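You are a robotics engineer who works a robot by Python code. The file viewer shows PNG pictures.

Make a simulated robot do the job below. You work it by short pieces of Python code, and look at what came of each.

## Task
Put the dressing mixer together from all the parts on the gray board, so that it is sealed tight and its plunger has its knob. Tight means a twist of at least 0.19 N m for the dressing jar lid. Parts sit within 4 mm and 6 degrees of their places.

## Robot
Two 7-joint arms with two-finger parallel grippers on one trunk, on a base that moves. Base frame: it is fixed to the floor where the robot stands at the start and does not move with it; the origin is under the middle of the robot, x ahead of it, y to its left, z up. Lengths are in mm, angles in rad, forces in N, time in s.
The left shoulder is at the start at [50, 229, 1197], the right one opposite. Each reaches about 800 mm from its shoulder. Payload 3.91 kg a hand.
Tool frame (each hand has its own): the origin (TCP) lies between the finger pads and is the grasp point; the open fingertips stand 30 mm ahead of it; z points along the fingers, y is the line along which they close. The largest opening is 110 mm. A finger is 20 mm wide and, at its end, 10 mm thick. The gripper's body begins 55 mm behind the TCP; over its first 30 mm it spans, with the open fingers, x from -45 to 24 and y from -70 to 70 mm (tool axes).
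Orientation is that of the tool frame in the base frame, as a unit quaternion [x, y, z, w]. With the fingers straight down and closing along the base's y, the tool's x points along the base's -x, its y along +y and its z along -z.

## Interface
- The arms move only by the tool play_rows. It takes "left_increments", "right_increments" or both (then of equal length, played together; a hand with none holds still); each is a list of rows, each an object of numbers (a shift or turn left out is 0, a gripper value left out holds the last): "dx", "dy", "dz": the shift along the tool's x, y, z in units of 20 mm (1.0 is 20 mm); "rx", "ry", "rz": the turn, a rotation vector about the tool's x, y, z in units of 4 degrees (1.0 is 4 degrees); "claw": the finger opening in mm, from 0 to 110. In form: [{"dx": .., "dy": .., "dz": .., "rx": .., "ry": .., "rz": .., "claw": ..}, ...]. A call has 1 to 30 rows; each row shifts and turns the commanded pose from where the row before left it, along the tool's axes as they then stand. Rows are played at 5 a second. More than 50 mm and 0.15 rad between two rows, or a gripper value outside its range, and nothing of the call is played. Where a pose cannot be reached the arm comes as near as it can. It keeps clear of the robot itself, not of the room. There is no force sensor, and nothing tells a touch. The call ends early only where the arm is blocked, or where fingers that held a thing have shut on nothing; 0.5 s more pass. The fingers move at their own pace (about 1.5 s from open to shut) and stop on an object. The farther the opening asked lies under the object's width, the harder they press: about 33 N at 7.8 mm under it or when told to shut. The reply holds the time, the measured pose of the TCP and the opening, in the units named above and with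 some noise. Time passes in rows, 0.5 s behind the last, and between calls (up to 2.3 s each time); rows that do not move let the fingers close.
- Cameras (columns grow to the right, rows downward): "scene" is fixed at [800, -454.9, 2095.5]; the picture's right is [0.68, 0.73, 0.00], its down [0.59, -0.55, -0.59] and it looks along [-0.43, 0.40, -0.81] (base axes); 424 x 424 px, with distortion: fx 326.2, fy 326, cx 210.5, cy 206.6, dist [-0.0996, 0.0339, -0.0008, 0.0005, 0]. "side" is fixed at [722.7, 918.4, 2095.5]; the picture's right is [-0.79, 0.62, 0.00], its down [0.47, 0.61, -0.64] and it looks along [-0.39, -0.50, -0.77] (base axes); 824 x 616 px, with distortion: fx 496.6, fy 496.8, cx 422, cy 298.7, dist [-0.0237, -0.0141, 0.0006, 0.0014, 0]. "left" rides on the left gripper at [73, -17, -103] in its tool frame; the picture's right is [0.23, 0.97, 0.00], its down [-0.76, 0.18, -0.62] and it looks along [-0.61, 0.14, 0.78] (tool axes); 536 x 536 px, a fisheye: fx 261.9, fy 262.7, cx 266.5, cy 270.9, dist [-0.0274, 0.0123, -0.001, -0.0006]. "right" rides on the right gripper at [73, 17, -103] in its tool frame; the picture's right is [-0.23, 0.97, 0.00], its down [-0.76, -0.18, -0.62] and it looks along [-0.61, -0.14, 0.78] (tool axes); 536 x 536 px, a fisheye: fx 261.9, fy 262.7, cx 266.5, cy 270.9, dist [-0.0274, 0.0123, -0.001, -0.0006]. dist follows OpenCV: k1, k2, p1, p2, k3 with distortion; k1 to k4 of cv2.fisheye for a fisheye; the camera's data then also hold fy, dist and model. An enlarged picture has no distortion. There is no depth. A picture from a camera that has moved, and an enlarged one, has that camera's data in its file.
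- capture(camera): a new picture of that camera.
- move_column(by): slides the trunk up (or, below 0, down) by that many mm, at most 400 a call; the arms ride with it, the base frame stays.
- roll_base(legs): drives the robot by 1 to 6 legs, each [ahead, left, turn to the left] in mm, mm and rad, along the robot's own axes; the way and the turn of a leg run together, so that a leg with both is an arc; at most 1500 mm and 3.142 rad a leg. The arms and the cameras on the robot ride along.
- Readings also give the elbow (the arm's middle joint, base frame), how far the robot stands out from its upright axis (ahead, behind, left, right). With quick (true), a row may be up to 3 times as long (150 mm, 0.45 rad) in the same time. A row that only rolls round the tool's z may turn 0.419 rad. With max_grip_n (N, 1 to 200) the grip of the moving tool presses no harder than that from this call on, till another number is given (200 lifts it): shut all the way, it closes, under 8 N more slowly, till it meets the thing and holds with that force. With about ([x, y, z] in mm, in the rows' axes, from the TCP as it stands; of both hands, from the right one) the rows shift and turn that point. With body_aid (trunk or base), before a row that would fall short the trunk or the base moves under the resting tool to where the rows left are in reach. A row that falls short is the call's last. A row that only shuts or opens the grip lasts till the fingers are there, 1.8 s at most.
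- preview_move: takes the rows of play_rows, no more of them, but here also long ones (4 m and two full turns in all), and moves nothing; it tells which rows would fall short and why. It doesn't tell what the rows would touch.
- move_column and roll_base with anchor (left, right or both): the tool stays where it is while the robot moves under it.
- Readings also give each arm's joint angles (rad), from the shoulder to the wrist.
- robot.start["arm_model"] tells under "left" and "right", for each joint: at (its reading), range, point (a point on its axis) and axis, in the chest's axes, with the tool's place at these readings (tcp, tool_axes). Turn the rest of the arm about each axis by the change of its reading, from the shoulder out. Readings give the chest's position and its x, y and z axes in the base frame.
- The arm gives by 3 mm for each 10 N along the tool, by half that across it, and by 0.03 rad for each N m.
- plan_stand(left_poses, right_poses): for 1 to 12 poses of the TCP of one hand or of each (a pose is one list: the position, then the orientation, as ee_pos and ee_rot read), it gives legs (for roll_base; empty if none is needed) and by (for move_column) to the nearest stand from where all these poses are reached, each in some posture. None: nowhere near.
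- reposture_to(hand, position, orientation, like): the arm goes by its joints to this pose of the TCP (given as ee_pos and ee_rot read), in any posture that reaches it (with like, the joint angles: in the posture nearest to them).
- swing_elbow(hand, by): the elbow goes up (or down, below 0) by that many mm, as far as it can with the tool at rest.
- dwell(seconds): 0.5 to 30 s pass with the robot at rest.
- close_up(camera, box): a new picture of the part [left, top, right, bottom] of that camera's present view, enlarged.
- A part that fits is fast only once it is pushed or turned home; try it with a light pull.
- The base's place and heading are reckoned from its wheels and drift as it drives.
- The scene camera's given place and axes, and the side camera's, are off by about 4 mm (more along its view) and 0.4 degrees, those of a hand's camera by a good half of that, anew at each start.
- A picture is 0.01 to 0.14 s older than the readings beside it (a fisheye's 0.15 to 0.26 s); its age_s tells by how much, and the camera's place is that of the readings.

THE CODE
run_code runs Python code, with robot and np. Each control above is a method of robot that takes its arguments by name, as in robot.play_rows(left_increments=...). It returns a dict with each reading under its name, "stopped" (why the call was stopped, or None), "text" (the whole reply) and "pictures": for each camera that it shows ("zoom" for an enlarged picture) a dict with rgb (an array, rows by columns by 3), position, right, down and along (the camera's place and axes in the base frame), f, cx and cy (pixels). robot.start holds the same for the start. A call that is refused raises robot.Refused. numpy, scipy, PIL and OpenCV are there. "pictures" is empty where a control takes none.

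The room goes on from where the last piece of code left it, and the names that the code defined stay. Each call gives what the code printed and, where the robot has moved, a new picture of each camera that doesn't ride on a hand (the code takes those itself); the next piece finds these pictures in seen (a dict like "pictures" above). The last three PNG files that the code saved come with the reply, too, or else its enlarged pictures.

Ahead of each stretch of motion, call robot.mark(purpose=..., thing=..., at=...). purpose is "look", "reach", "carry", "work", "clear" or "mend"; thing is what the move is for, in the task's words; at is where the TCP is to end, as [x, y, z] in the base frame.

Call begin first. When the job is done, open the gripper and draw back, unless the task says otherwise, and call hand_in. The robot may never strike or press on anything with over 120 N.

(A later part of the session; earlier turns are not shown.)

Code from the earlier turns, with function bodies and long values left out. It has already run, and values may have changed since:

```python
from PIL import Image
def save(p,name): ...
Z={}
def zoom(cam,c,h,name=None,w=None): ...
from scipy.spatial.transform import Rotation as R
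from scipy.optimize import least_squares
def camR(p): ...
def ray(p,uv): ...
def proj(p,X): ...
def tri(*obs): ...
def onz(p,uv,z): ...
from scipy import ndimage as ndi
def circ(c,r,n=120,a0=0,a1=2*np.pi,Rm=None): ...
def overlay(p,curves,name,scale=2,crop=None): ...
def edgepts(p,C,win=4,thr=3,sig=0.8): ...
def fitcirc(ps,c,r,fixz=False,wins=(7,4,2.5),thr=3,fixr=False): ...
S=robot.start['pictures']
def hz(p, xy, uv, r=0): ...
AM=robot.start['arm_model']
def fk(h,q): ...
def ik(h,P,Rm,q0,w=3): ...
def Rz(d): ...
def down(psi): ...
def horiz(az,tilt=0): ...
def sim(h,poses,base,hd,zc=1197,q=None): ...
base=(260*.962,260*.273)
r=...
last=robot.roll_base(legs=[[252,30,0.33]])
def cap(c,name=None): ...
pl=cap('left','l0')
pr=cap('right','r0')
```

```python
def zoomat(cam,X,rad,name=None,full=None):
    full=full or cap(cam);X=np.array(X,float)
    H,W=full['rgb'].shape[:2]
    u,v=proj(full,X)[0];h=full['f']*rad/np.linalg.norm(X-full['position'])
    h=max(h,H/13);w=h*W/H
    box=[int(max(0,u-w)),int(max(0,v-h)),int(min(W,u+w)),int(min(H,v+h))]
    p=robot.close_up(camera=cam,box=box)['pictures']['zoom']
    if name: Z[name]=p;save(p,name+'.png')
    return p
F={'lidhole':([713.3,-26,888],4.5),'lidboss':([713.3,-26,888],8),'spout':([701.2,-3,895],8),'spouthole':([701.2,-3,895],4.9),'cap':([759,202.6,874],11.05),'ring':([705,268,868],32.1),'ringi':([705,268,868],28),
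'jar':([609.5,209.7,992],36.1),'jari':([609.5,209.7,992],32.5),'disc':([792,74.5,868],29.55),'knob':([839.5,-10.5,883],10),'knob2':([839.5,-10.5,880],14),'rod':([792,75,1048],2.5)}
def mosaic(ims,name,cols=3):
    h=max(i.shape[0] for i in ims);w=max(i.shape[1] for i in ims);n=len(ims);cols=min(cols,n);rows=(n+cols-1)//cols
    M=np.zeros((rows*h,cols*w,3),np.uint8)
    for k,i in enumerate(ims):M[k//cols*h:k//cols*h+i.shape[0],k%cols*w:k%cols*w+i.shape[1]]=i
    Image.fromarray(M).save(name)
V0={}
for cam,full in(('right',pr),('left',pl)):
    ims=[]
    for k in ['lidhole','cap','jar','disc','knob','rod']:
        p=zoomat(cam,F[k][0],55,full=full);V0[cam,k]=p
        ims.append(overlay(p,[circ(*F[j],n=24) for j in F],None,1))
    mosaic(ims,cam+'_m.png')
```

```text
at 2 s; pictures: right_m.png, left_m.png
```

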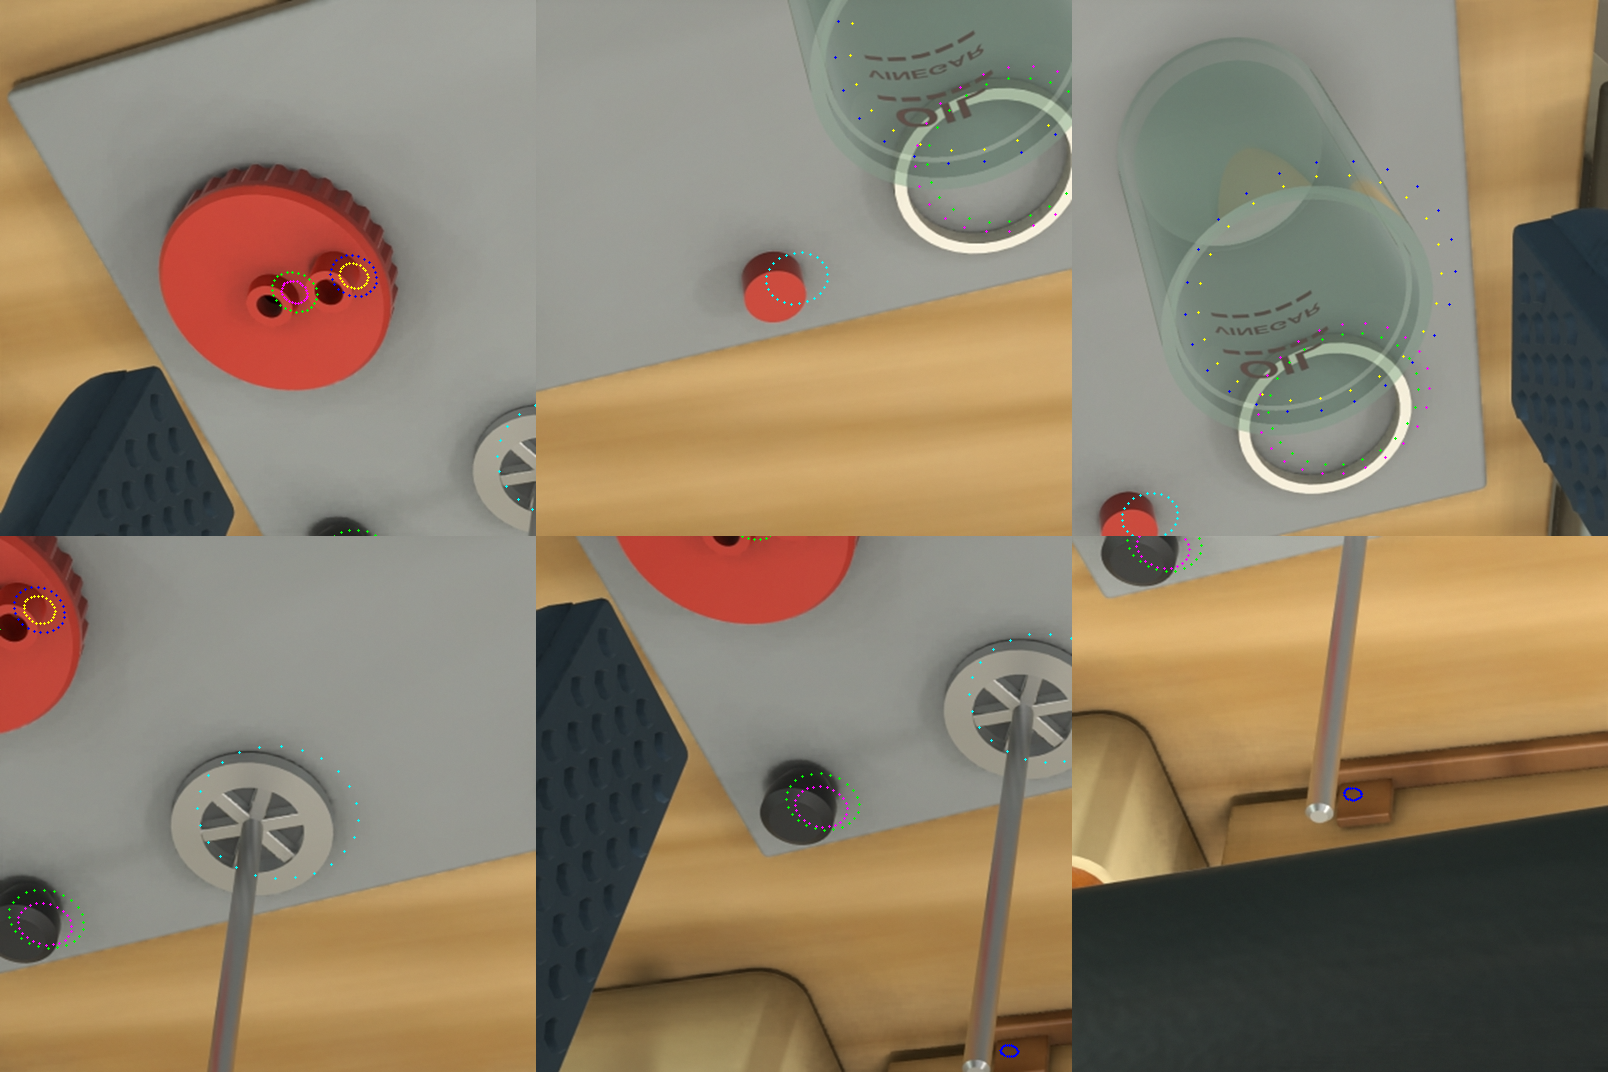

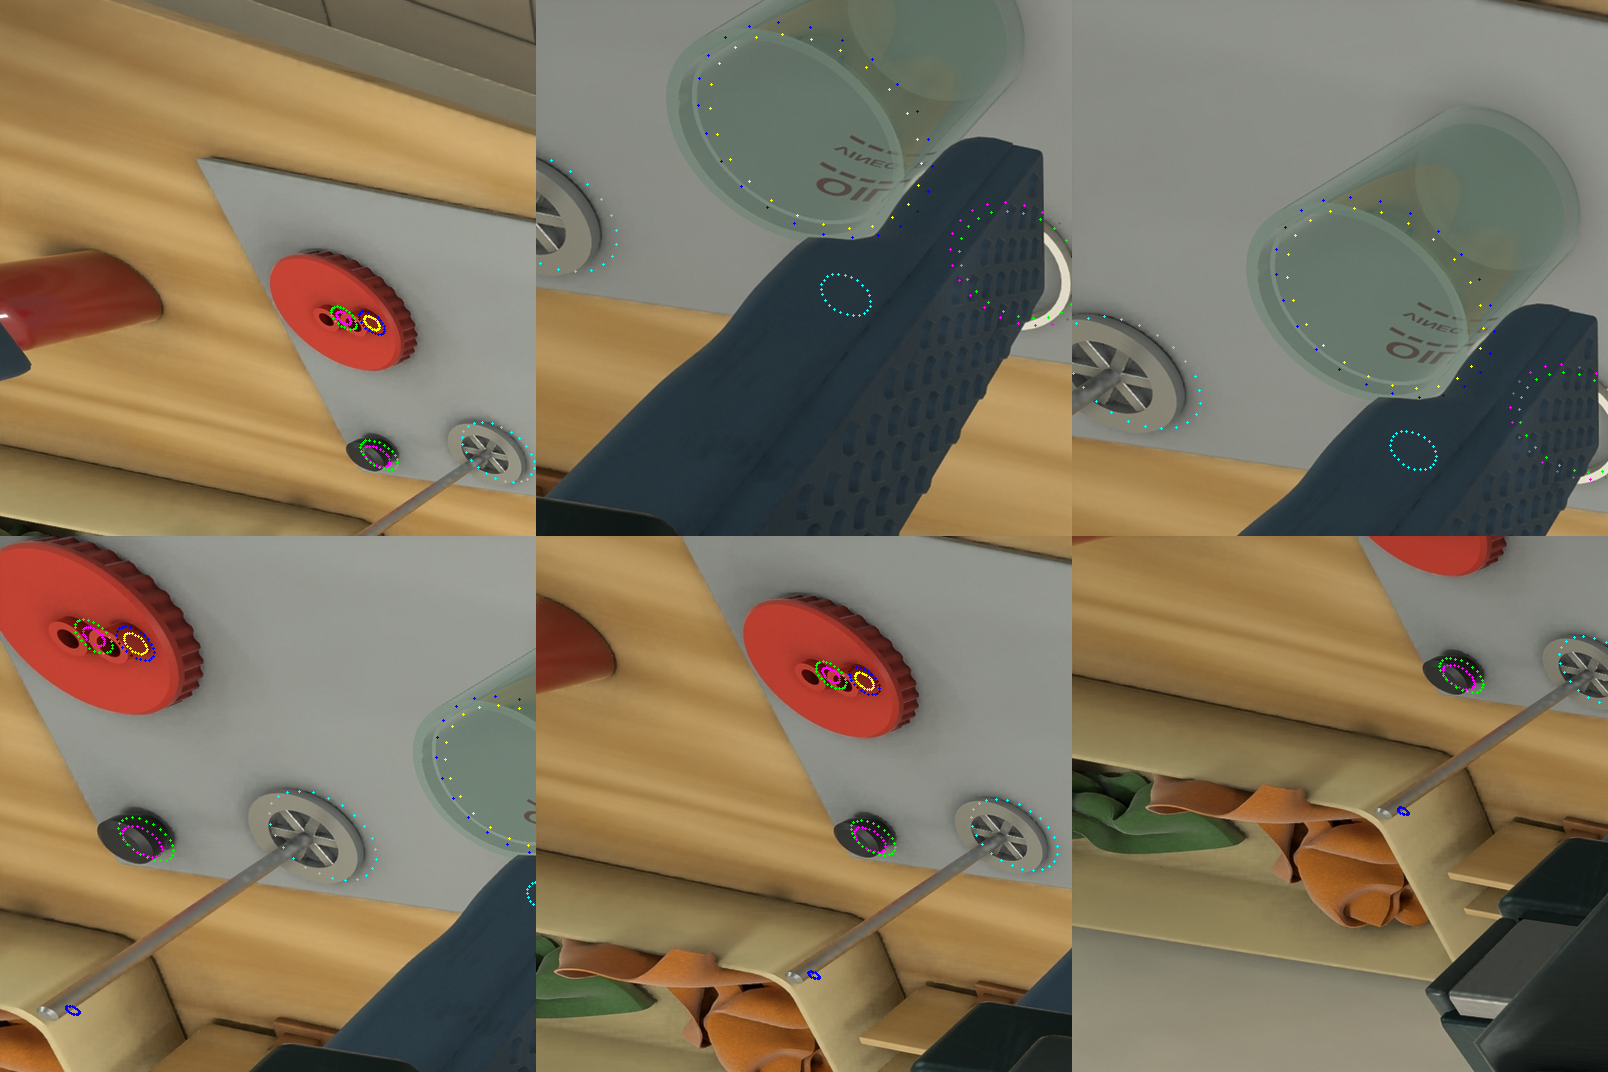

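```python
OBS=[]  # (view id, cam, feature, cam position, unit ray, radius/distance)
VIEW={}
def addobs(vid,cam,k,p,x):
    O=np.array(p['position'],float);d=np.array(x[:3])-O;L=np.linalg.norm(d)
    OBS[:]=[o for o in OBS if not(o[0]==vid and o[2]==k)]
    OBS.append((vid,cam,k,O,d/L,x[3]/L))
def seedfit(vid,cam,k,p,uv,wins=(4,2.5,2),thr=1.5):
    c=onz(p,uv,F[k][0][2]);f=fitcirc([p],c,F[k][1],True,wins=wins,thr=thr);addobs(vid,cam,k,p,f[0]);print(vid,k,f);return f[0]
for k,pn,uv in [('ring','s_ring2',(577,332)),('cap','s_ring2',(189,236)),('jar','s_jar2',(378.5,187)),('disc','s_knob2',(585,417)),('knob2','s_knob2',(209,235)),('lidhole','s_lid',(494,147)),('spouthole','s_lid',(539,159)),('rod','s_lid',(259,213.5))]:
    seedfit('side','side',k,Z[pn],uv,wins=(2,1.5,1.5) if k=='rod' else (4,2.5,2))
for k,pn,uv in [('ring','c_jar',(304,234)),('cap','c_jar',(317,367)),('jar','c_jar',(163,92)),('disc','c_lid',(309,181)),('lidhole','c_lid',(109,188)),('spouthole','c_lid',(120,143)),('rod','c_lid',(392,79))]:
    seedfit('scene','scene',k,Z[pn],uv)
for k,pn,uv in [('lidhole','lidhole',(269,306)),('spouthole','lidhole',(329,292)),('cap','cap',(239,296)),('jar','jar',(224,309)),('ring','jar',(253,418)),('disc','disc',(252,292)),('knob2','knob',(262,278)),('rod','rod',(247.5,277.5))]:
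    seedfit('r0','right',k,V0['right',pn],uv,wins=(2,1.5,1.5) if k=='rod' else (4,2.5,2))
for k,pn,uv in [('lidhole','disc',(67,102)),('spouthole','disc',(108,110)),('jar','cap',(254,134)),('disc','disc',(302,300)),('knob2','disc',(132,304))]:
    seedfit('l0','left',k,V0['left',pn],uv)
VIEW['r0']=pr;VIEW['l0']=pl;VIEW['side']=S['side'];VIEW['scene']=S['scene']
```

```text
side ring (array([704.48, 266.71, 868.  ,  32.1 ]), 0.03, [120])
side cap (array([758.33, 202.04, 874.  ,  11.05]), 0.02, [120])
side jar (array([609.1 , 209.22, 992.  ,  36.09]), 0.04, [120])
side disc (array([791.17,  73.15, 868.  ,  29.55]), 0.04, [115])
side knob2 (array([838.21, -11.19, 880.  ,  14.04]), 0.04, [120])
side lidhole (array([712.32, -26.4 , 888.  ,   4.53]), 0.04, [120])
side spouthole (array([700.11,  -4.23, 895.  ,   4.91]), 0.04, [120])
side rod (array([ 790.71,   72.94, 1048.  ,    2.61]), 0.06, [119])
scene ring (array([705.41, 269.3 , 868.  ,  32.3 ]), 0.04, [120])
scene cap (array([759.91, 203.52, 874.  ,  11.09]), 0.05, [120])
scene jar (array([610.02, 210.26, 992.  ,  36.24]), 0.08, [120])
scene disc (array([793.44,  75.17, 868.  ,  29.79]), 0.06, [116])
scene lidhole (array([714.81, -25.11, 888.  ,   4.37]), 0.06, [120])
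scene spouthole (array([702.32,  -1.63, 895.  ,   4.8 ]), 0.07, [120])
scene rod (array([ 793.19,   75.45, 1048.  ,    2.49]), 0.03, [120])
r0 lidhole (array([719.87, -35.52, 888.  ,   4.56]), 0.01, [120])
r0 spouthole (array([708.36, -12.18, 895.  ,   4.97]), 0.01, [120])
r0 cap (array([767.49, 196.08, 874.  ,  11.21]), 0.04, [120])
r0 jar (array([614.33, 205.26, 992.  ,  35.55]), 0.22, [84])
r0 ring (array([713.92, 263.06, 868.  ,  32.62]), 0.04, [119])
r0 disc (array([800.26,  65.19, 868.  ,  30.02]), 0.03, [116])
r0 knob2 (array([847.76, -21.03, 880.  ,  14.29]), 0.04, [120])
r0 rod (array([ 802.51,   65.46, 1048.  ,    2.62]), 0.04, [120])
l0 lidhole (array([721.48, -37.42, 888.  ,   4.54]), 0.02, [120])
l0 spouthole (array([709.98, -14.81, 895.  ,   4.94]), 0.02, [120])
l0 jar (array([614.06, 202.12, 992.  ,  35.56]), 0.28, [94])
l0 disc (array([800.4 ,  64.16, 868.  ,  29.93]), 0.03, [118])
l0 knob2 (array([848.28, -21.27, 880.  ,  14.26]), 0.09, [120])
at 2 s; pictures: none, as the robot has not moved
```

```python
OBS[:]=[o for o in OBS if not(o[2]=='jar' and o[0] in('r0','l0'))]
seedfit('r0','right','jar',V0['right','jar'],(226,312),wins=(5,3,2),thr=0.8)
EST={k:np.array([*v[0],v[1]],float) for k,v in F.items()}
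EXTRA=[]
def ba(verbose=True):
    global CAL,VN,ODO
    ks=sorted({o[2] for o in OBS});cams=['left','right','side','scene'];vs=sorted({o[0] for o in OBS if o[1] in('left','right')})
    x0=np.concatenate([EST[k] for k in ks]+[np.zeros(7*4+6*len(vs)+3)])
    def un(x):
        n=4*len(ks);return {k:x[4*i:4*i+4] for i,k in enumerate(ks)},{c:x[n+7*i:n+7*i+7] for i,c in enumerate(cams)},{v:x[n+28+6*i:n+34+6*i] for i,v in enumerate(vs)},x[-3:]
    def f(x,show=False):
        E,C,N,od=un(x);r=[];PO={}
        for vid,cam,k,O,d,ang in OBS:
            if vid not in PO:
                Rc=camR(VIEW[vid]);Rc=R.from_matrix(Rc).as_matrix();c=C[cam][:6]+(N[vid] if vid in N else 0)
                O2=O+Rc@c[:3];R2=Rc@R.from_rotvec(c[3:]/1000).as_matrix()
                if vid not in N:
                    Q=Rz(np.degrees(od[2]/1000));O2=Q@(O2-[237,69,0])+[237+od[0],69+od[1],0];R2=Q@R2
                PO[vid]=Rc,O2,R2
            Rc,O2,R2=PO[vid]
            v=R2.T@(E[k][:3]-O2);L=np.linalg.norm(v);v=v/L;dc=Rc.T@d
            s=1+C[cam][6]/1000;th=np.arccos(dc[2]);dc=np.r_[dc[:2]/np.sin(th)*np.sin(th*s),np.cos(th*s)]
            e=(v-dc)*L;sg=0.15;er=ang*s*L-E[k][3]
            r+=list(e/sg)+[er/0.08]
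            if show and (np.linalg.norm(e)>0.35 or abs(er)>.15): print('  res',vid,k,e.round(2),round(er,2))
        for c in cams: r+=list(C[c]/(np.array([1.5,1.5,2.5,3,3,3,2]) if c in('left','right') else np.array([3,3,6,5,5,5,2])))
        for v in vs: r+=list(N[v]/[.5,.5,.5,1.5,1.5,1.5])
        r+=list(od/[10,10,20])
        r+=list((E['rod'][:2]-E['disc'][:2])/.2)+[(E['ring'][2]-7.6-E['disc'][2]+7)/1,(E['cap'][2]-12.5-E['disc'][2]+7)/1]
        for g in EXTRA: r+=list(g(E,C,N))
        return np.array(r)
    s=least_squares(f,x0,loss='soft_l1',f_scale=2);f(s.x,verbose)
    E,CAL,VN,ODO=un(s.x);sd=un(np.sqrt(np.diag(np.linalg.inv(s.jac.T@s.jac))));EST.update(E)
    if verbose:
        for k in ks: print(k,E[k].round(2),sd[0][k].round(1))
        for c in cams: print(c,CAL[c].round(1),sd[1][c].round(1))
        for v in vs: print(v,VN[v].round(1))
        print(ODO.round(1))
np.set_printoptions(suppress=True,linewidth=160)
ba()
```

```text
r0 jar (array([614.87, 205.73, 992.  ,  35.17]), 0.26, [111])
  res r0 jar [-0.19  0.33  0.12] -1.38
cap [758.04 196.23 883.88  10.98] [2.2 1.6 2.9 0.1]
disc [789.88  68.3  878.8   29.36] [2.3 1.7 3.  0.1]
jar [ 609.65  204.43 1000.33   35.79] [1.9 1.5 2.5 0.2]
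knob2 [836.25 -15.75 890.64  13.96] [2.5 1.9 3.  0.1]
lidhole [711.26 -30.21 899.25   4.43] [2.2 1.8 2.9 0. ]
ring [704.9  261.38 878.99  31.9 ] [2.1 1.6 2.9 0.1]
rod [ 789.8    68.32 1057.08    2.53] [2.3 1.7 2.3 0.1]
spouthole [699.3   -7.26 907.25   4.82] [2.1 1.7 2.9 0. ]
left [ 0.7 -0.1 -0.7 -1.1 -1.5  3.2  1.1] [1.3 1.3 2.  2.2 2.5 2.6 1.9]
right [-0.5  0.6  0.6  3.9  4.4 -0.9  2.2] [1.3 1.3 1.9 2.1 2.3 2.3 2.1]
side [-0.3  0.3  0.9  4.2 -3.9 -0.9 -0.5] [2.7 2.4 4.6 1.5 2.  2.2 1.9]
scene [-0.3  0.1  3.9  1.1  2.   1.2 -0.5] [2.7 2.4 4.6 1.4 1.9 2.3 1.9]
l0 [ 0.1 -0.  -0.  -0.3 -0.4  0.7]
r0 [-0.1  0.1  0.   0.9  0.9 -0.2]
[-2.3  0.3 -8. ]
at 2 s; pictures: none, as the robot has not moved
```

```python
OBS[:]=[o for o in OBS if not(o[2]=='jar' and o[0]=='r0')]
from scipy.interpolate import PchipInterpolator
from scipy.spatial.transform import Slerp
def meas(h,r=None):
    r=r or last;return np.array(r[h+'_ee_pos'],float),R.from_quat(r[h+'_ee_rot']).as_matrix()
CMD={h:meas(h) for h in('left','right')}
def ease(n,a=.25):
    t=np.linspace(0,1,1001);v=np.minimum(1,np.minimum(t,1-t)/a);s=np.cumsum(v);s/=s[-1];return np.interp(np.arange(1,n+1)/n,t,s)
def path(h,wps,n,a=.25):
    P=np.array([CMD[h][0]]+[w[0] for w in wps],float);Rs=R.from_matrix([CMD[h][1]]+[w[1] for w in wps])
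    d=np.maximum(np.linalg.norm(np.diff(P,axis=0),axis=1),330*(Rs[:-1].inv()*Rs[1:]).magnitude())+1e-6
    u=np.r_[0,np.cumsum(d)]/d.sum();u[-1]=1;s=np.clip(ease(n,a),0,1)
    return list(zip(PchipInterpolator(u,P)(s),Slerp(u,Rs)(s).as_matrix()))
def rows(h,poses,claw=None):
    p0,R0=CMD[h];out=[]
    for i,(p,Rm) in enumerate(poses):
        d=R0.T@(p-p0)/20;w=np.degrees(R.from_matrix(R0.T@Rm).as_rotvec())/4
        row=dict(zip(['dx','dy','dz','rx','ry','rz'],[float(v) for v in np.r_[d,w]]))
        c=claw.get(i) if isinstance(claw,dict) else (claw if i==0 else None)
        if c is not None: row['claw']=float(c)
        out.append(row);p0,R0=p,Rm
    return out
def show(h):
    p,Rm=meas(h);print(h,p,'cmd',CMD[h][0].round(1),'roterr',np.degrees(R.from_matrix(Rm@CMD[h][1].T).as_rotvec()).round(2),'grip',last[h+'_grip_width'],'q',np.round(last[h+'_joint angles'],2),'elbow',last[h+'_elbow'])
LOG=[]
def play(left=None,right=None,lc=None,rc=None,**kw):
    global last
    a={}
    if left: a['left_increments']=rows('left',left,lc)
    if right: a['right_increments']=rows('right',right,rc)
    last=robot.play_rows(**a,**kw)
    for h,ps in(('left',left),('right',right)):
        if ps: CMD[h]=ps[-1];show(h)
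    LOG.append((dict(CMD),last))
    print('t',last['time_s'],'stopped',last['stopped'],'chest',last['chest position'])
    if last['stopped']: print(last['text'])
    return last
AZ=-30;HL=horiz(AZ)
Lp=path('left',[(np.array([610,204,945])-100*HL[:,2],HL)],26,a=.15)
Rp=path('right',[([790,68,1125],down(-45))],26)
print(np.degrees(R.from_matrix(HL@CMD['left'][1].T).as_rotvec()))
print(robot.preview_move(left_increments=rows('left',Lp),right_increments=rows('right',Rp,40))['text'])
sim('left',[(i,p,r) for i,(p,r) in enumerate(Lp) if i%3==1],(236,68),18.3)
```

```text
[-107.58346975   11.03742094   98.42400901]
left hand would fall short: row 19, 20, 21, 22, 23, 24, 25 (row 19: joint 1 at its end (1 is at the shoulder); short by 13.0 mm and 0.087 rad; another posture of the arm reaches the last pose; with body_aid the robot looks for a place from which the rows are in reach)
left 1 [-0.14  2.3   0.82  2.1  -0.61  1.59 -2.18] 0.0 elbow [ 184.  525. 1411.]
left 4 [-0.19  2.22  0.73  2.16 -0.57  1.41 -2.02] 0.0 elbow [ 186.  545. 1388.]
left 7 [-0.25  2.09  0.62  2.25 -0.57  1.17 -1.88] 0.0 elbow [ 183.  569. 1352.]
left 10 [-0.33  1.95  0.49  2.34 -0.6   0.89 -1.76] 0.0 elbow [ 177.  589. 1309.]
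left 13 [-0.48  1.83  0.38  2.42 -0.63  0.58 -1.73] 0.0 elbow [ 172.  602. 1265.]
left 16 [-0.97  1.75  0.55  2.45 -0.41  0.25 -2.  ] 0.0 elbow [ 177.  609. 1220.]
left 19 [-1.15  1.71  0.51  2.43  0.65  0.25 -3.  ] 39.1 elbow [ 169.  609. 1203.]
left 22 [-0.21  0.96 -0.6   2.32  0.34  0.04 -3.  ] 67.7 elbow [ 112.  528. 1010.]
left 25 [-0.31  0.8  -0.56  2.26  0.29  0.05 -3.  ] 0.0 elbow [ 95. 489. 979.]
at 2 s; pictures: scene, side
```

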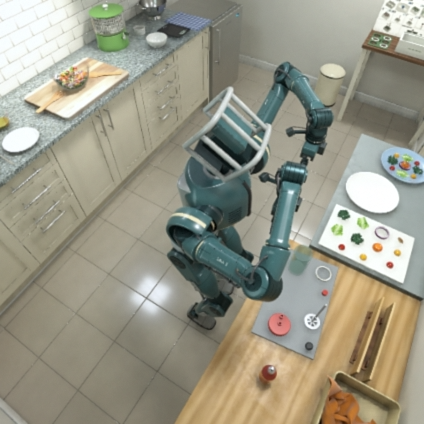

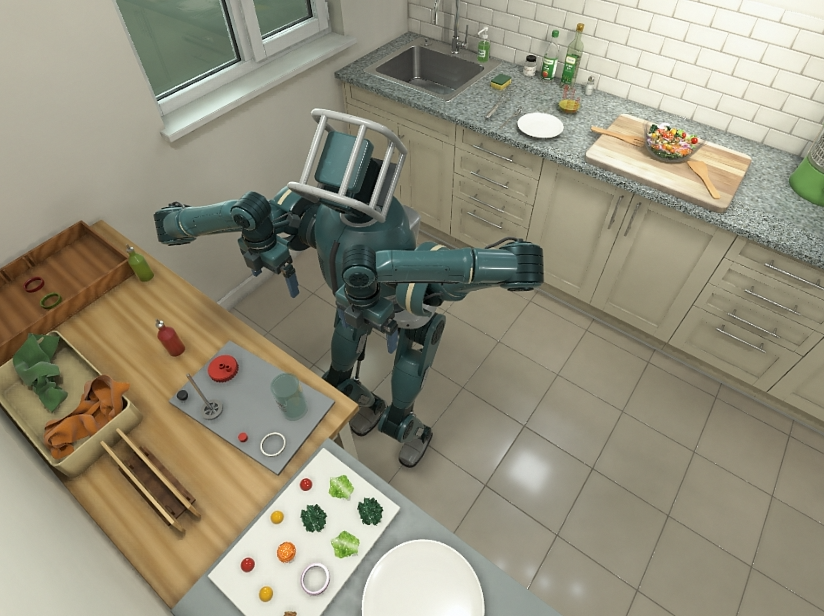

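```python
def chest(r=None):
    r=r or last;return np.array(r['chest position'],float),R.from_matrix(np.array(r['chest axes']).T).as_matrix()
cp_,cR=chest()
q0=np.array(last['left_joint angles'])
for az in(-20,-30,-40):
  H=horiz(az);P=np.array([610,204,950])-100*H[:,2]
  for qs in([-0.3,.8,-.5,2.2,-1.2,-.2,-1.5],[-0.3,.6,-.4,2.2,0,0.1,-2.6],[-0.5,1.0,-.2,2.2,1.5,0.3,2],[-0.3,.4,-.3,2.2,-1.5,0.3,-1.3]):
    q,e=ik('left',cR.T@(P-cp_),cR.T@H,np.array(qs));q2,e2=ik('left',cR.T@(np.array([610,204,930])-8*H[:,2]-cp_),cR.T@H,q);print(az,q.round(2),round(e,1),q2.round(2),round(e2,1))
for az in(-20,-30,-40):
  H=horiz(az);P=np.array([610,204,950])-100*H[:,2]
  sl=Slerp([0,1],R.from_matrix([CMD['left'][1],H]))
  for via,t in(([480,330,1050],.3),([560,340,1120],.5),([520,330,1060],.5),([600,350,1150],.7)):
    Lp=path('left',[(via,sl(t).as_matrix()),(P,H)],30,a=.15)
    print(az,via,t,robot.preview_move(left_increments=rows('left',Lp))['text'][:200])
```

```text
-20 [-0.35  0.73 -0.67  2.33 -1.24 -0.24 -1.61] 0.0 [ 0.04  0.57 -0.89  2.08 -0.99 -0.33 -1.79] 0.1
-20 [-0.49  0.54 -0.47  2.33 -0.18 -0.07 -2.77] 0.0 [-0.17  0.37 -0.63  2.08 -0.17 -0.16 -2.79] 0.0
-20 [-0.57  0.39 -0.36  2.33  1.15 -0.17  2.1 ] 0.2 [-0.33  0.1  -0.4   2.08  0.98 -0.32  2.15] 0.0
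-20 [-0.62  0.26 -0.28  2.33 -1.85  0.3  -1.23] 0.1 [-0.37 -0.   -0.33  2.08 -2.08  0.41 -1.15] 0.0
-30 [-0.11  0.96 -0.8   2.28 -1.69 -0.22 -0.93] 0.3 [ 0.27  0.73 -1.09  2.05 -1.23 -0.27 -1.34] 0.2
-30 [-0.31  0.79 -0.54  2.28 -0.06  0.04 -2.65] 0.0 [ 0.01  0.57 -0.77  2.05 -0.06 -0.07 -2.67] 0.0
-30 [-0.19  0.9  -0.7   2.28  1.35  0.14  2.29] 0.2 [ 0.26  0.72 -1.07  2.05  1.92  0.26  1.79] 0.2
-30 [-0.47  0.51 -0.29  2.28 -1.52  0.33 -1.31] 0.0 [-0.23  0.23 -0.4   2.05 -1.87  0.42 -1.12] 0.1
-40 [-0.27  0.76 -0.4   2.18 -1.    0.34 -1.61] 0.1 [ 0.11  0.64 -0.78  1.99 -1.16  0.16 -1.47] 0.1
-40 [-0.07  0.98 -0.69  2.18 -0.05  0.2  -2.46] 0.0 [ 0.23  0.72 -0.95  1.99 -0.08  0.07 -2.46] 0.0
-40 [-0.32  0.66 -0.3   2.18  1.96 -0.45  1.67] 0.1 [-0.05  0.46 -0.55  1.99  1.64 -0.38  1.88] 0.1
-40 [-0.36  0.54 -0.21  2.18 -1.32  0.57 -1.39] 0.0 [-0.12  0.34 -0.43  1.99 -1.59  0.52 -1.25] 0.0
-20 [480, 330, 1050] 0.3 left hand would fall short: row 19, 20, 21, 22, 23, 24, 25, 26, 27, 28 (row 19: joint 1 at its end (1 is at the shoulder); short by 7.0 mm and 0.087 rad; another posture of the arm reaches the last po
-20 [560, 340, 1120] 0.5 left hand would fall short: row 21, 22, 23, 24, 25, 26, 27, 28, 29 (row 21: joint 1 at its end (1 is at the shoulder); short by 11.0 mm and 0.07 rad; another posture of the arm reaches the last pose; 
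-20 [520, 330, 1060] 0.5 left hand would fall short: row 20, 21, 22, 23, 24, 25, 26, 27, 28, 29 (row 20: joint 1, 7 at its end (1 is at the shoulder); short by 4.0 mm and 0.035 rad; another posture of the arm reaches the last
-20 [600, 350, 1150] 0.7 left hand would fall short: row 23, 24, 25, 26, 27, 28, 29 (row 23: joint 1 at its end (1 is at the shoulder); short by 16.0 mm and 0.07 rad; another posture of the arm reaches the last pose; with bod
-30 [480, 330, 1050] 0.3 left hand would fall short: row 20, 21, 22, 23, 24, 25, 26, 27, 28 (row 20: joint 1, 7 at its end (1 is at the shoulder); short by 9.0 mm and 0.105 rad; another posture of the arm reaches the last pos
-30 [560, 340, 1120] 0.5 left hand would fall short: row 22, 23, 24, 25, 26, 27, 28, 29 (row 22: joint 1, 7 at its end (1 is at the shoulder); short by 4.0 mm and 0.017 rad; another posture of the arm reaches the last pose; w
-30 [520, 330, 1060] 0.5 left hand would fall short: row 21, 22, 23, 24, 25, 26, 27, 28, 29 (row 21: joint 1, 7 at its end (1 is at the shoulder); short by 4.0 mm and 0.035 rad; another posture of the arm reaches the last pos
-30 [600, 350, 1150] 0.7 left hand would fall short: row 24, 25, 26, 27, 28, 29 (row 24: joint 1, 7 at its end (1 is at the shoulder); short by 12.0 mm and 0.035 rad; another posture of the arm reaches the last pose; with bod
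-40 [480, 330, 1050] 0.3 left hand would fall short: row 21, 22, 23, 24, 25, 26, 27, 28 (row 21: joint 1, 7 at its end (1 is at the shoulder); short by 7.0 mm and 0.087 rad; another posture of the arm reaches the last pose; w
-40 [560, 340, 1120] 0.5 left hand would fall short: row 24, 25, 26, 27, 28, 29 (row 24: joint 1, 7 at its end (1 is at the shoulder); short by 16.0 mm and 0.087 rad; another posture of the arm reaches the last pose; with bod
-40 [520, 330, 1060] 0.5 left hand would fall short: row 22, 23, 24, 25, 26, 27, 28, 29 (row 22: joint 1, 7 at its end (1 is at the shoulder); short by 3.0 mm and 0.017 rad; another posture of the arm reaches the last pose; w
-40 [600, 350, 1150] 0.7 left hand would fall short: row 25, 26, 27, 28, 29 (row 25: joint 1, 7 at its end (1 is at the shoulder); short by 9.0 mm and 0.017 rad; another posture of the arm reaches the last pose; with body_aid
at 2 s; pictures: scene, side
```

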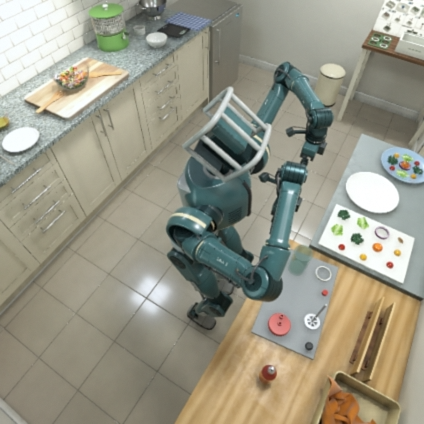

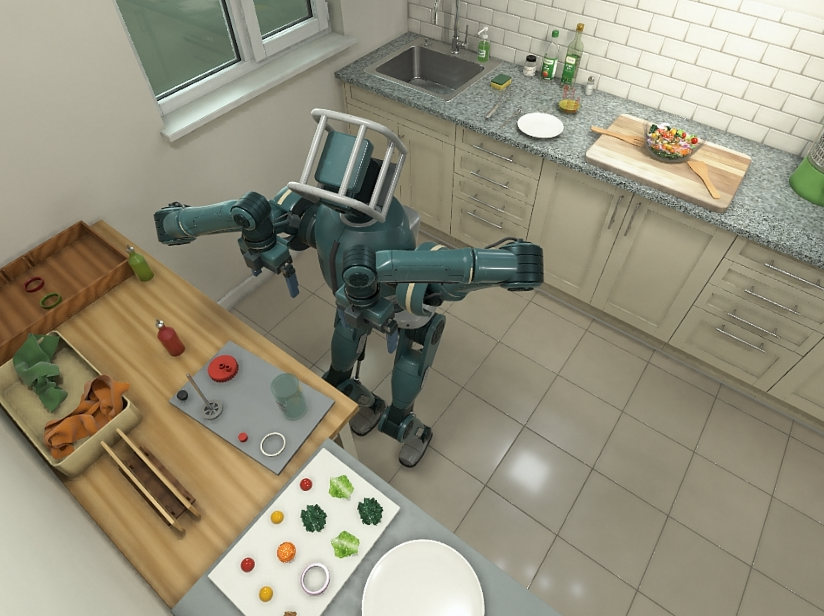

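```python
AZ=-38;HL=horiz(AZ)
PL=np.array([610,204,1000])-125*HL[:,2]
qL,e=ik('left',cR.T@(PL-cp_),cR.T@HL,np.array([-0.35,.7,-.25,2.25,-1.1,.5,-1.5]));print(PL,qL.round(2),e)
for t in np.linspace(0,1,9):
    p,r,pts_=fk('left',q0+(qL-q0)*t);print((cR@p+cp_).round(),'elbow',(cR@pts_[3]+cp_).round(),'wrist',(cR@pts_[5]+cp_).round())
```

```text
[ 511.4986558   280.95768442 1000.        ] [-0.4   0.85 -0.23  2.37 -1.16  0.29 -1.35] 0.04633056394055706
[ 435.  358. 1260.] elbow [ 184.  519. 1416.] wrist [ 435.  358. 1450.]
[ 457.  383. 1221.] elbow [ 173.  556. 1370.] wrist [ 441.  424. 1405.]
[ 475.  398. 1177.] elbow [ 161.  583. 1318.] wrist [ 440.  475. 1347.]
[ 488.  403. 1131.] elbow [ 148.  598. 1261.] wrist [ 434.  508. 1280.]
[ 497.  395. 1087.] elbow [ 133.  602. 1203.] wrist [ 423.  521. 1209.]
[ 503.  376. 1049.] elbow [ 119.  593. 1145.] wrist [ 409.  514. 1140.]
[ 506.  349. 1020.] elbow [ 104.  572. 1090.] wrist [ 393.  488. 1080.]
[ 509.  315. 1003.] elbow [  90.  540. 1040.] wrist [ 376.  448. 1032.]
[ 511.  281. 1000.] elbow [ 79. 499. 998.] wrist [ 362.  398. 1000.]
at 2 s; pictures: none, as the robot has not moved
```

```python
robot.mark(purpose='reach',thing='dressing jar',at=PL.tolist())
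last=robot.reposture_to(hand='left',position=PL.tolist(),orientation=R.from_matrix(HL).as_quat().tolist(),like=qL.tolist())
CMD['left']=(PL,HL);show('left');show('right');print(last['stopped'],last['chest position'])
def corr(p,cam,vid=None):
    # picture with corrected pose (zoom pictures share the mount error of their camera)
    full=p.get('full',p);Rc=R.from_matrix(camR(full)).as_matrix();c=CAL[cam][:6]+(VN[vid] if vid in VN else 0)
    O=np.array(p['position'],float)+Rc@c[:3];Q=Rc@R.from_rotvec(c[3:]/1000).as_matrix()@Rc.T
    if cam in('side','scene'):
        Q2=Rz(np.degrees(ODO[2]/1000));O=Q2@(O-[237,69,0])+[237+ODO[0],69+ODO[1],0];Q=Q2@Q
    q=dict(p);q['position']=O
    for k in('right','down','along'):q[k]=Q@np.array(p[k],float)
    return q
_za=zoomat
def zoomat(cam,X,rad,name=None,full=None):
    full=full or cap(cam);p=_za(cam,X,rad,name,full);p['full']=full;return p
VIEW['l1']=pl=cap('left','l1')
p=zoomat('left',EST['jar'][:3],50,'l1j',pl)
p2=zoomat('left',[760,120,930],170,'l1k',pl)
```

```text
Traceback (most recent call last):
  File "code16", line 2, in <module>
    last=robot.reposture_to(hand='left',position=PL.tolist(),orientation=R.from_matrix(HL).as_quat().tolist(),like=qL.tolist())
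Refused: it found no way there; nothing moved
at 2 s; pictures: scene, side
```

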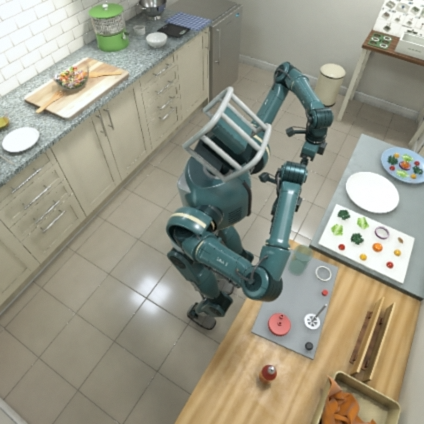

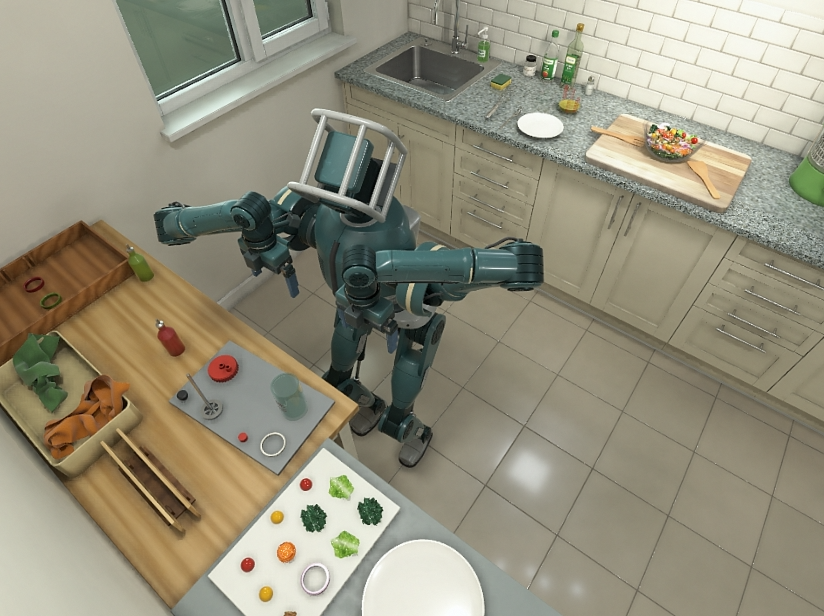

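```python
for az,back,z in((-38,100,960),(-50,100,960),(-60,100,960),(-72,100,960)):
    H=horiz(az);P=np.array([610,204,z])-back*H[:,2]
    q,e=ik('left',cR.T@(P-cp_),cR.T@H,np.array([-0.3,.9,-.25,2.1,-0.8,.6,-1.7]));print(az,P.round(),q.round(2),round(e,1))
    w=[]
    for t in np.linspace(0,1,7)[1:-1]:
        p,r,_=fk('left',q0+(q-q0)*t);w.append((cR@p+cp_,R.from_matrix(cR@r).as_matrix()))
    Lp=path('left',w+[(P,H)],30,a=.15)
    print(robot.preview_move(left_increments=rows('left',Lp))['text'])
```

```text
-38 [531. 266. 960.] [-0.25  0.83 -0.46  2.24 -0.92  0.23 -1.67] 0.1
every row is in reach
-50 [546. 281. 960.] [-0.11  0.82 -0.42  2.08 -0.88  0.55 -1.6 ] 0.0
every row is in reach
-60 [560. 291. 960.] [ 0.05  0.79 -0.44  1.93 -0.85  0.81 -1.57] 0.0
every row is in reach
-72 [579. 299. 960.] [ 0.25  0.72 -0.51  1.72 -0.83  1.1  -1.55] 0.1
every row is in reach
at 2 s; pictures: scene, side
```

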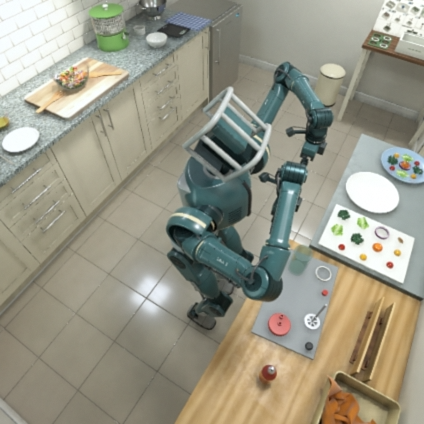

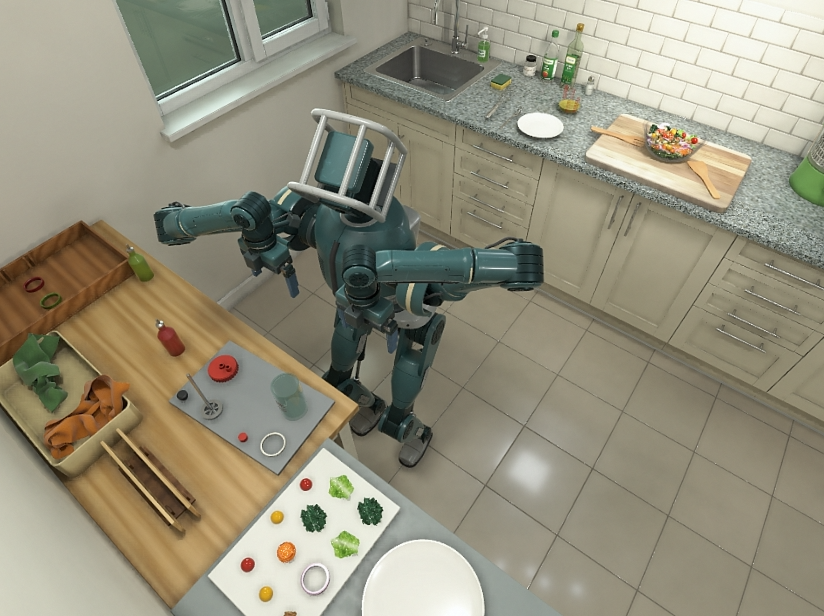

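```python
def corr(p,cam,vid=None):
    full=p.get('full',p);Rc=R.from_matrix(camR(full)).as_matrix();c=CAL[cam][:6]+(VN[vid] if vid in VN else 0)
    O=np.array(p['position'],float)+Rc@c[:3];Q=Rc@R.from_rotvec(c[3:]/1000).as_matrix()@Rc.T
    if cam in('side','scene'):
        Q2=Rz(np.degrees(ODO[2]/1000));O=Q2@(O-[237,69,0])+[237+ODO[0],69+ODO[1],0];Q=Q2@Q
    q=dict(p);q['position']=O
    for k in('right','down','along'):q[k]=Q@np.array(p[k],float)
    return q
_za=zoomat
def zoomat(cam,X,rad,name=None,full=None):
    full=full or cap(cam);p=_za(cam,X,rad,name,full);p['full']=full;return p
AZ=-40;HL=horiz(AZ);PL=np.array([610,204,960])-100*HL[:,2]
q,e=ik('left',cR.T@(PL-cp_),cR.T@HL,np.array([-0.3,.9,-.25,2.1,-0.8,.6,-1.7]))
w=[]
for t in np.linspace(0,1,7)[1:-1]:
    p,r,_=fk('left',q0+(q-q0)*t);w.append((cR@p+cp_,R.from_matrix(cR@r).as_matrix()))
Lp=path('left',w+[(PL,HL)],28,a=.15)
Rp=path('right',[([790,68,1105],down(-90))],28)
t=robot.preview_move(left_increments=rows('left',Lp),right_increments=rows('right',Rp,40))['text'];print(t)
if 'every row' in t:
    robot.mark(purpose='reach',thing='plunger (right hand) and dressing jar (left hand)',at=[790,68,1105])
    play(Lp,Rp,rc={8:40})
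    VIEW['l1']=cap('left','l1');VIEW['r1']=cap('right','r1')
```

```text
every row is in reach
left [534.2 267.2 962.4] cmd [533.4 268.3 960. ] roterr [ 0.01  0.26 -0.1 ] grip 110.2 q [-0.18  0.89 -0.51  2.22 -0.74  0.23 -1.79] elbow [114.3, 514.1, 996.9]
right [ 791.3   67.3 1105.2] cmd [ 790.   68. 1105.] roterr [0.   0.   0.16] grip 40.4 q [ 1.91  0.57 -1.78  1.41 -1.29  1.59 -0.44] elbow [646.3, -194.5, 1282.9]
t 8.3 stopped None chest [236.2, 67.8, 1197.5]
at 8 s; pictures: scene, side, l1.png, r1.png
```

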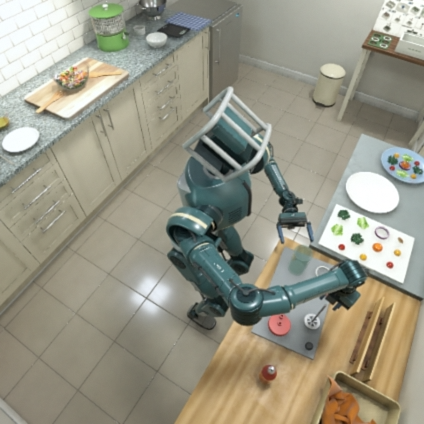

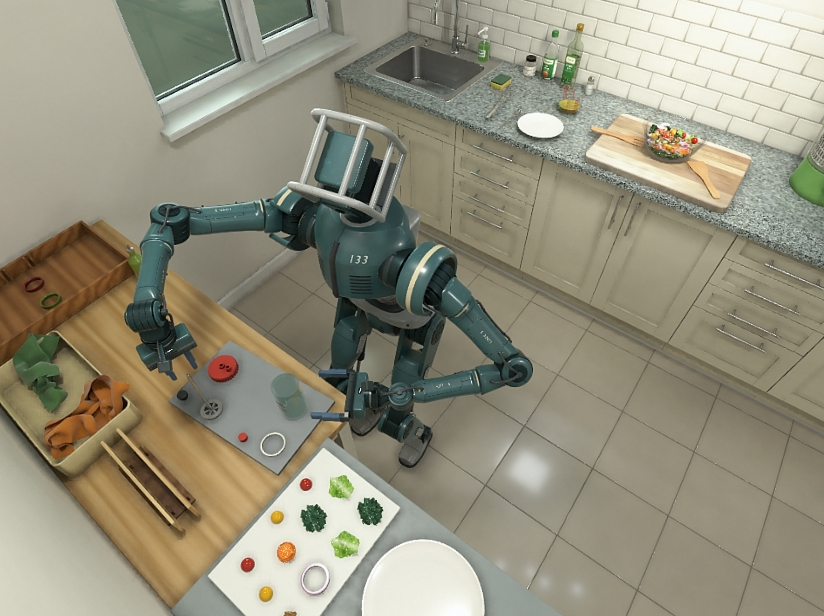

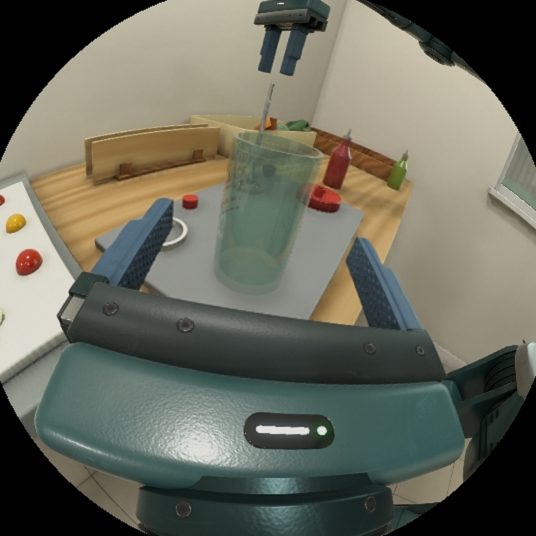

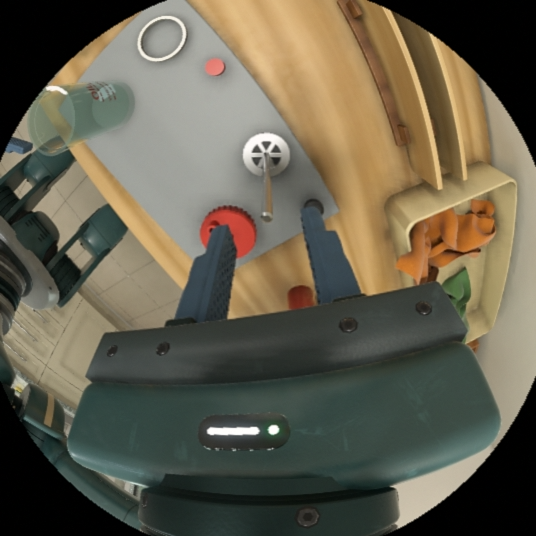

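```python
def edgemap(p,sig=1.0):
    im=ndi.gaussian_filter(np.asarray(p['rgb']).astype(float),(sig,sig,0));return np.gradient(im,axis=1),np.gradient(im,axis=0)
def coarse(p,curves,rng=25,cap_=6):
    gx,gy=edgemap(p);UV=[];N=[]
    for C in curves:
        uv=proj(p,C);t=np.gradient(uv,axis=0);t/=np.linalg.norm(t,axis=1)[:,None];UV.append(uv);N.append(np.c_[t[:,1],-t[:,0]])
    UV=np.vstack(UV);N=np.vstack(N);H,W=gx.shape[:2];best=(-1,0,0)
    for du in range(-rng,rng+1):
        for dv in range(-rng,rng+1):
            u=np.clip(np.round(UV[:,0]+du).astype(int),0,W-1);v=np.clip(np.round(UV[:,1]+dv).astype(int),0,H-1)
            s=np.sqrt(np.linalg.norm(gx[v,u]*N[:,:1]+gy[v,u]*N[:,1:],axis=1)).mean()
            if s>best[0]:best=(s,du,dv)
    return np.array(best[1:],float)
RIN={'ring':28/32.1,'jar':32.5/36.1,'disc':0.62,'lidhole':8/4.5,'spouthole':8/4.9}
VZ={}
def observe(vid,cam,ks,name=None,rng=25):
    ims=[]
    for k in ks:
        X=EST[k];p=zoomat(cam,X[:3],max(X[3]*1.6,20),full=VIEW[vid]);VZ[vid,k]=p;pc=corr(p,cam)
        cs=[circ(X[:3],X[3],60)]+([circ(X[:3],X[3]*RIN[k],60)] if k in RIN else [])
        d=coarse(pc,cs,rng);c=onz(p,proj(pc,X[:3])[0]+d,X[2])
        f=fitcirc([p],c,X[3],True,wins=(4,2.5,2),thr=.8);addobs(vid,cam,k,p,f[0]);print(vid,k,d,f)
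        ims.append(overlay(p,[circ(f[0][:3],f[0][3],30)],None,1))
    mosaic(ims,name or vid+'_m.png')
observe('r1','right',['rod','disc','cap','ring','jar'])
pa=zoomat('left',EST['jar'][:3],50,full=VIEW['l1']);pb=zoomat('left',EST['rod'][:3]+[0,0,25],50,full=VIEW['l1']);pc=zoomat('left',[610,204,871],55,full=VIEW['l1']);pd=zoomat('left',EST['cap'][:3],50,full=VIEW['l1']);pe=zoomat('left',EST['lidhole'][:3],50,full=VIEW['l1'])
L1=[pa,pb,pc,pd,pe]
mosaic([overlay(corr(p,'left'),[circ(EST[j][:3],EST[j][3],n=24) for j in ['jar','rod','cap','lidhole','spouthole','ring']]+[circ([609.65,204.4,871],36,24)],None,1) for p in L1],'l1_m.png')
```

```text
r1 rod [17.  4.] (array([ 791.21,   67.61, 1057.08,    2.46]), 0.01, [120])
r1 disc [8. 1.] (array([790.93,  67.13, 878.8 ,  29.36]), 0.02, [115])
r1 cap [6. 3.] (array([759.47, 194.92, 883.88,  10.98]), 0.0, [120])
r1 ring [4. 2.] (array([706.59, 260.12, 878.99,  31.84]), 0.02, [120])
r1 jar [9. 4.] (array([ 611.8 ,  203.47, 1000.33,   35.85]), 0.04, [120])
at 8 s; pictures: r1_m.png, l1_m.png
```

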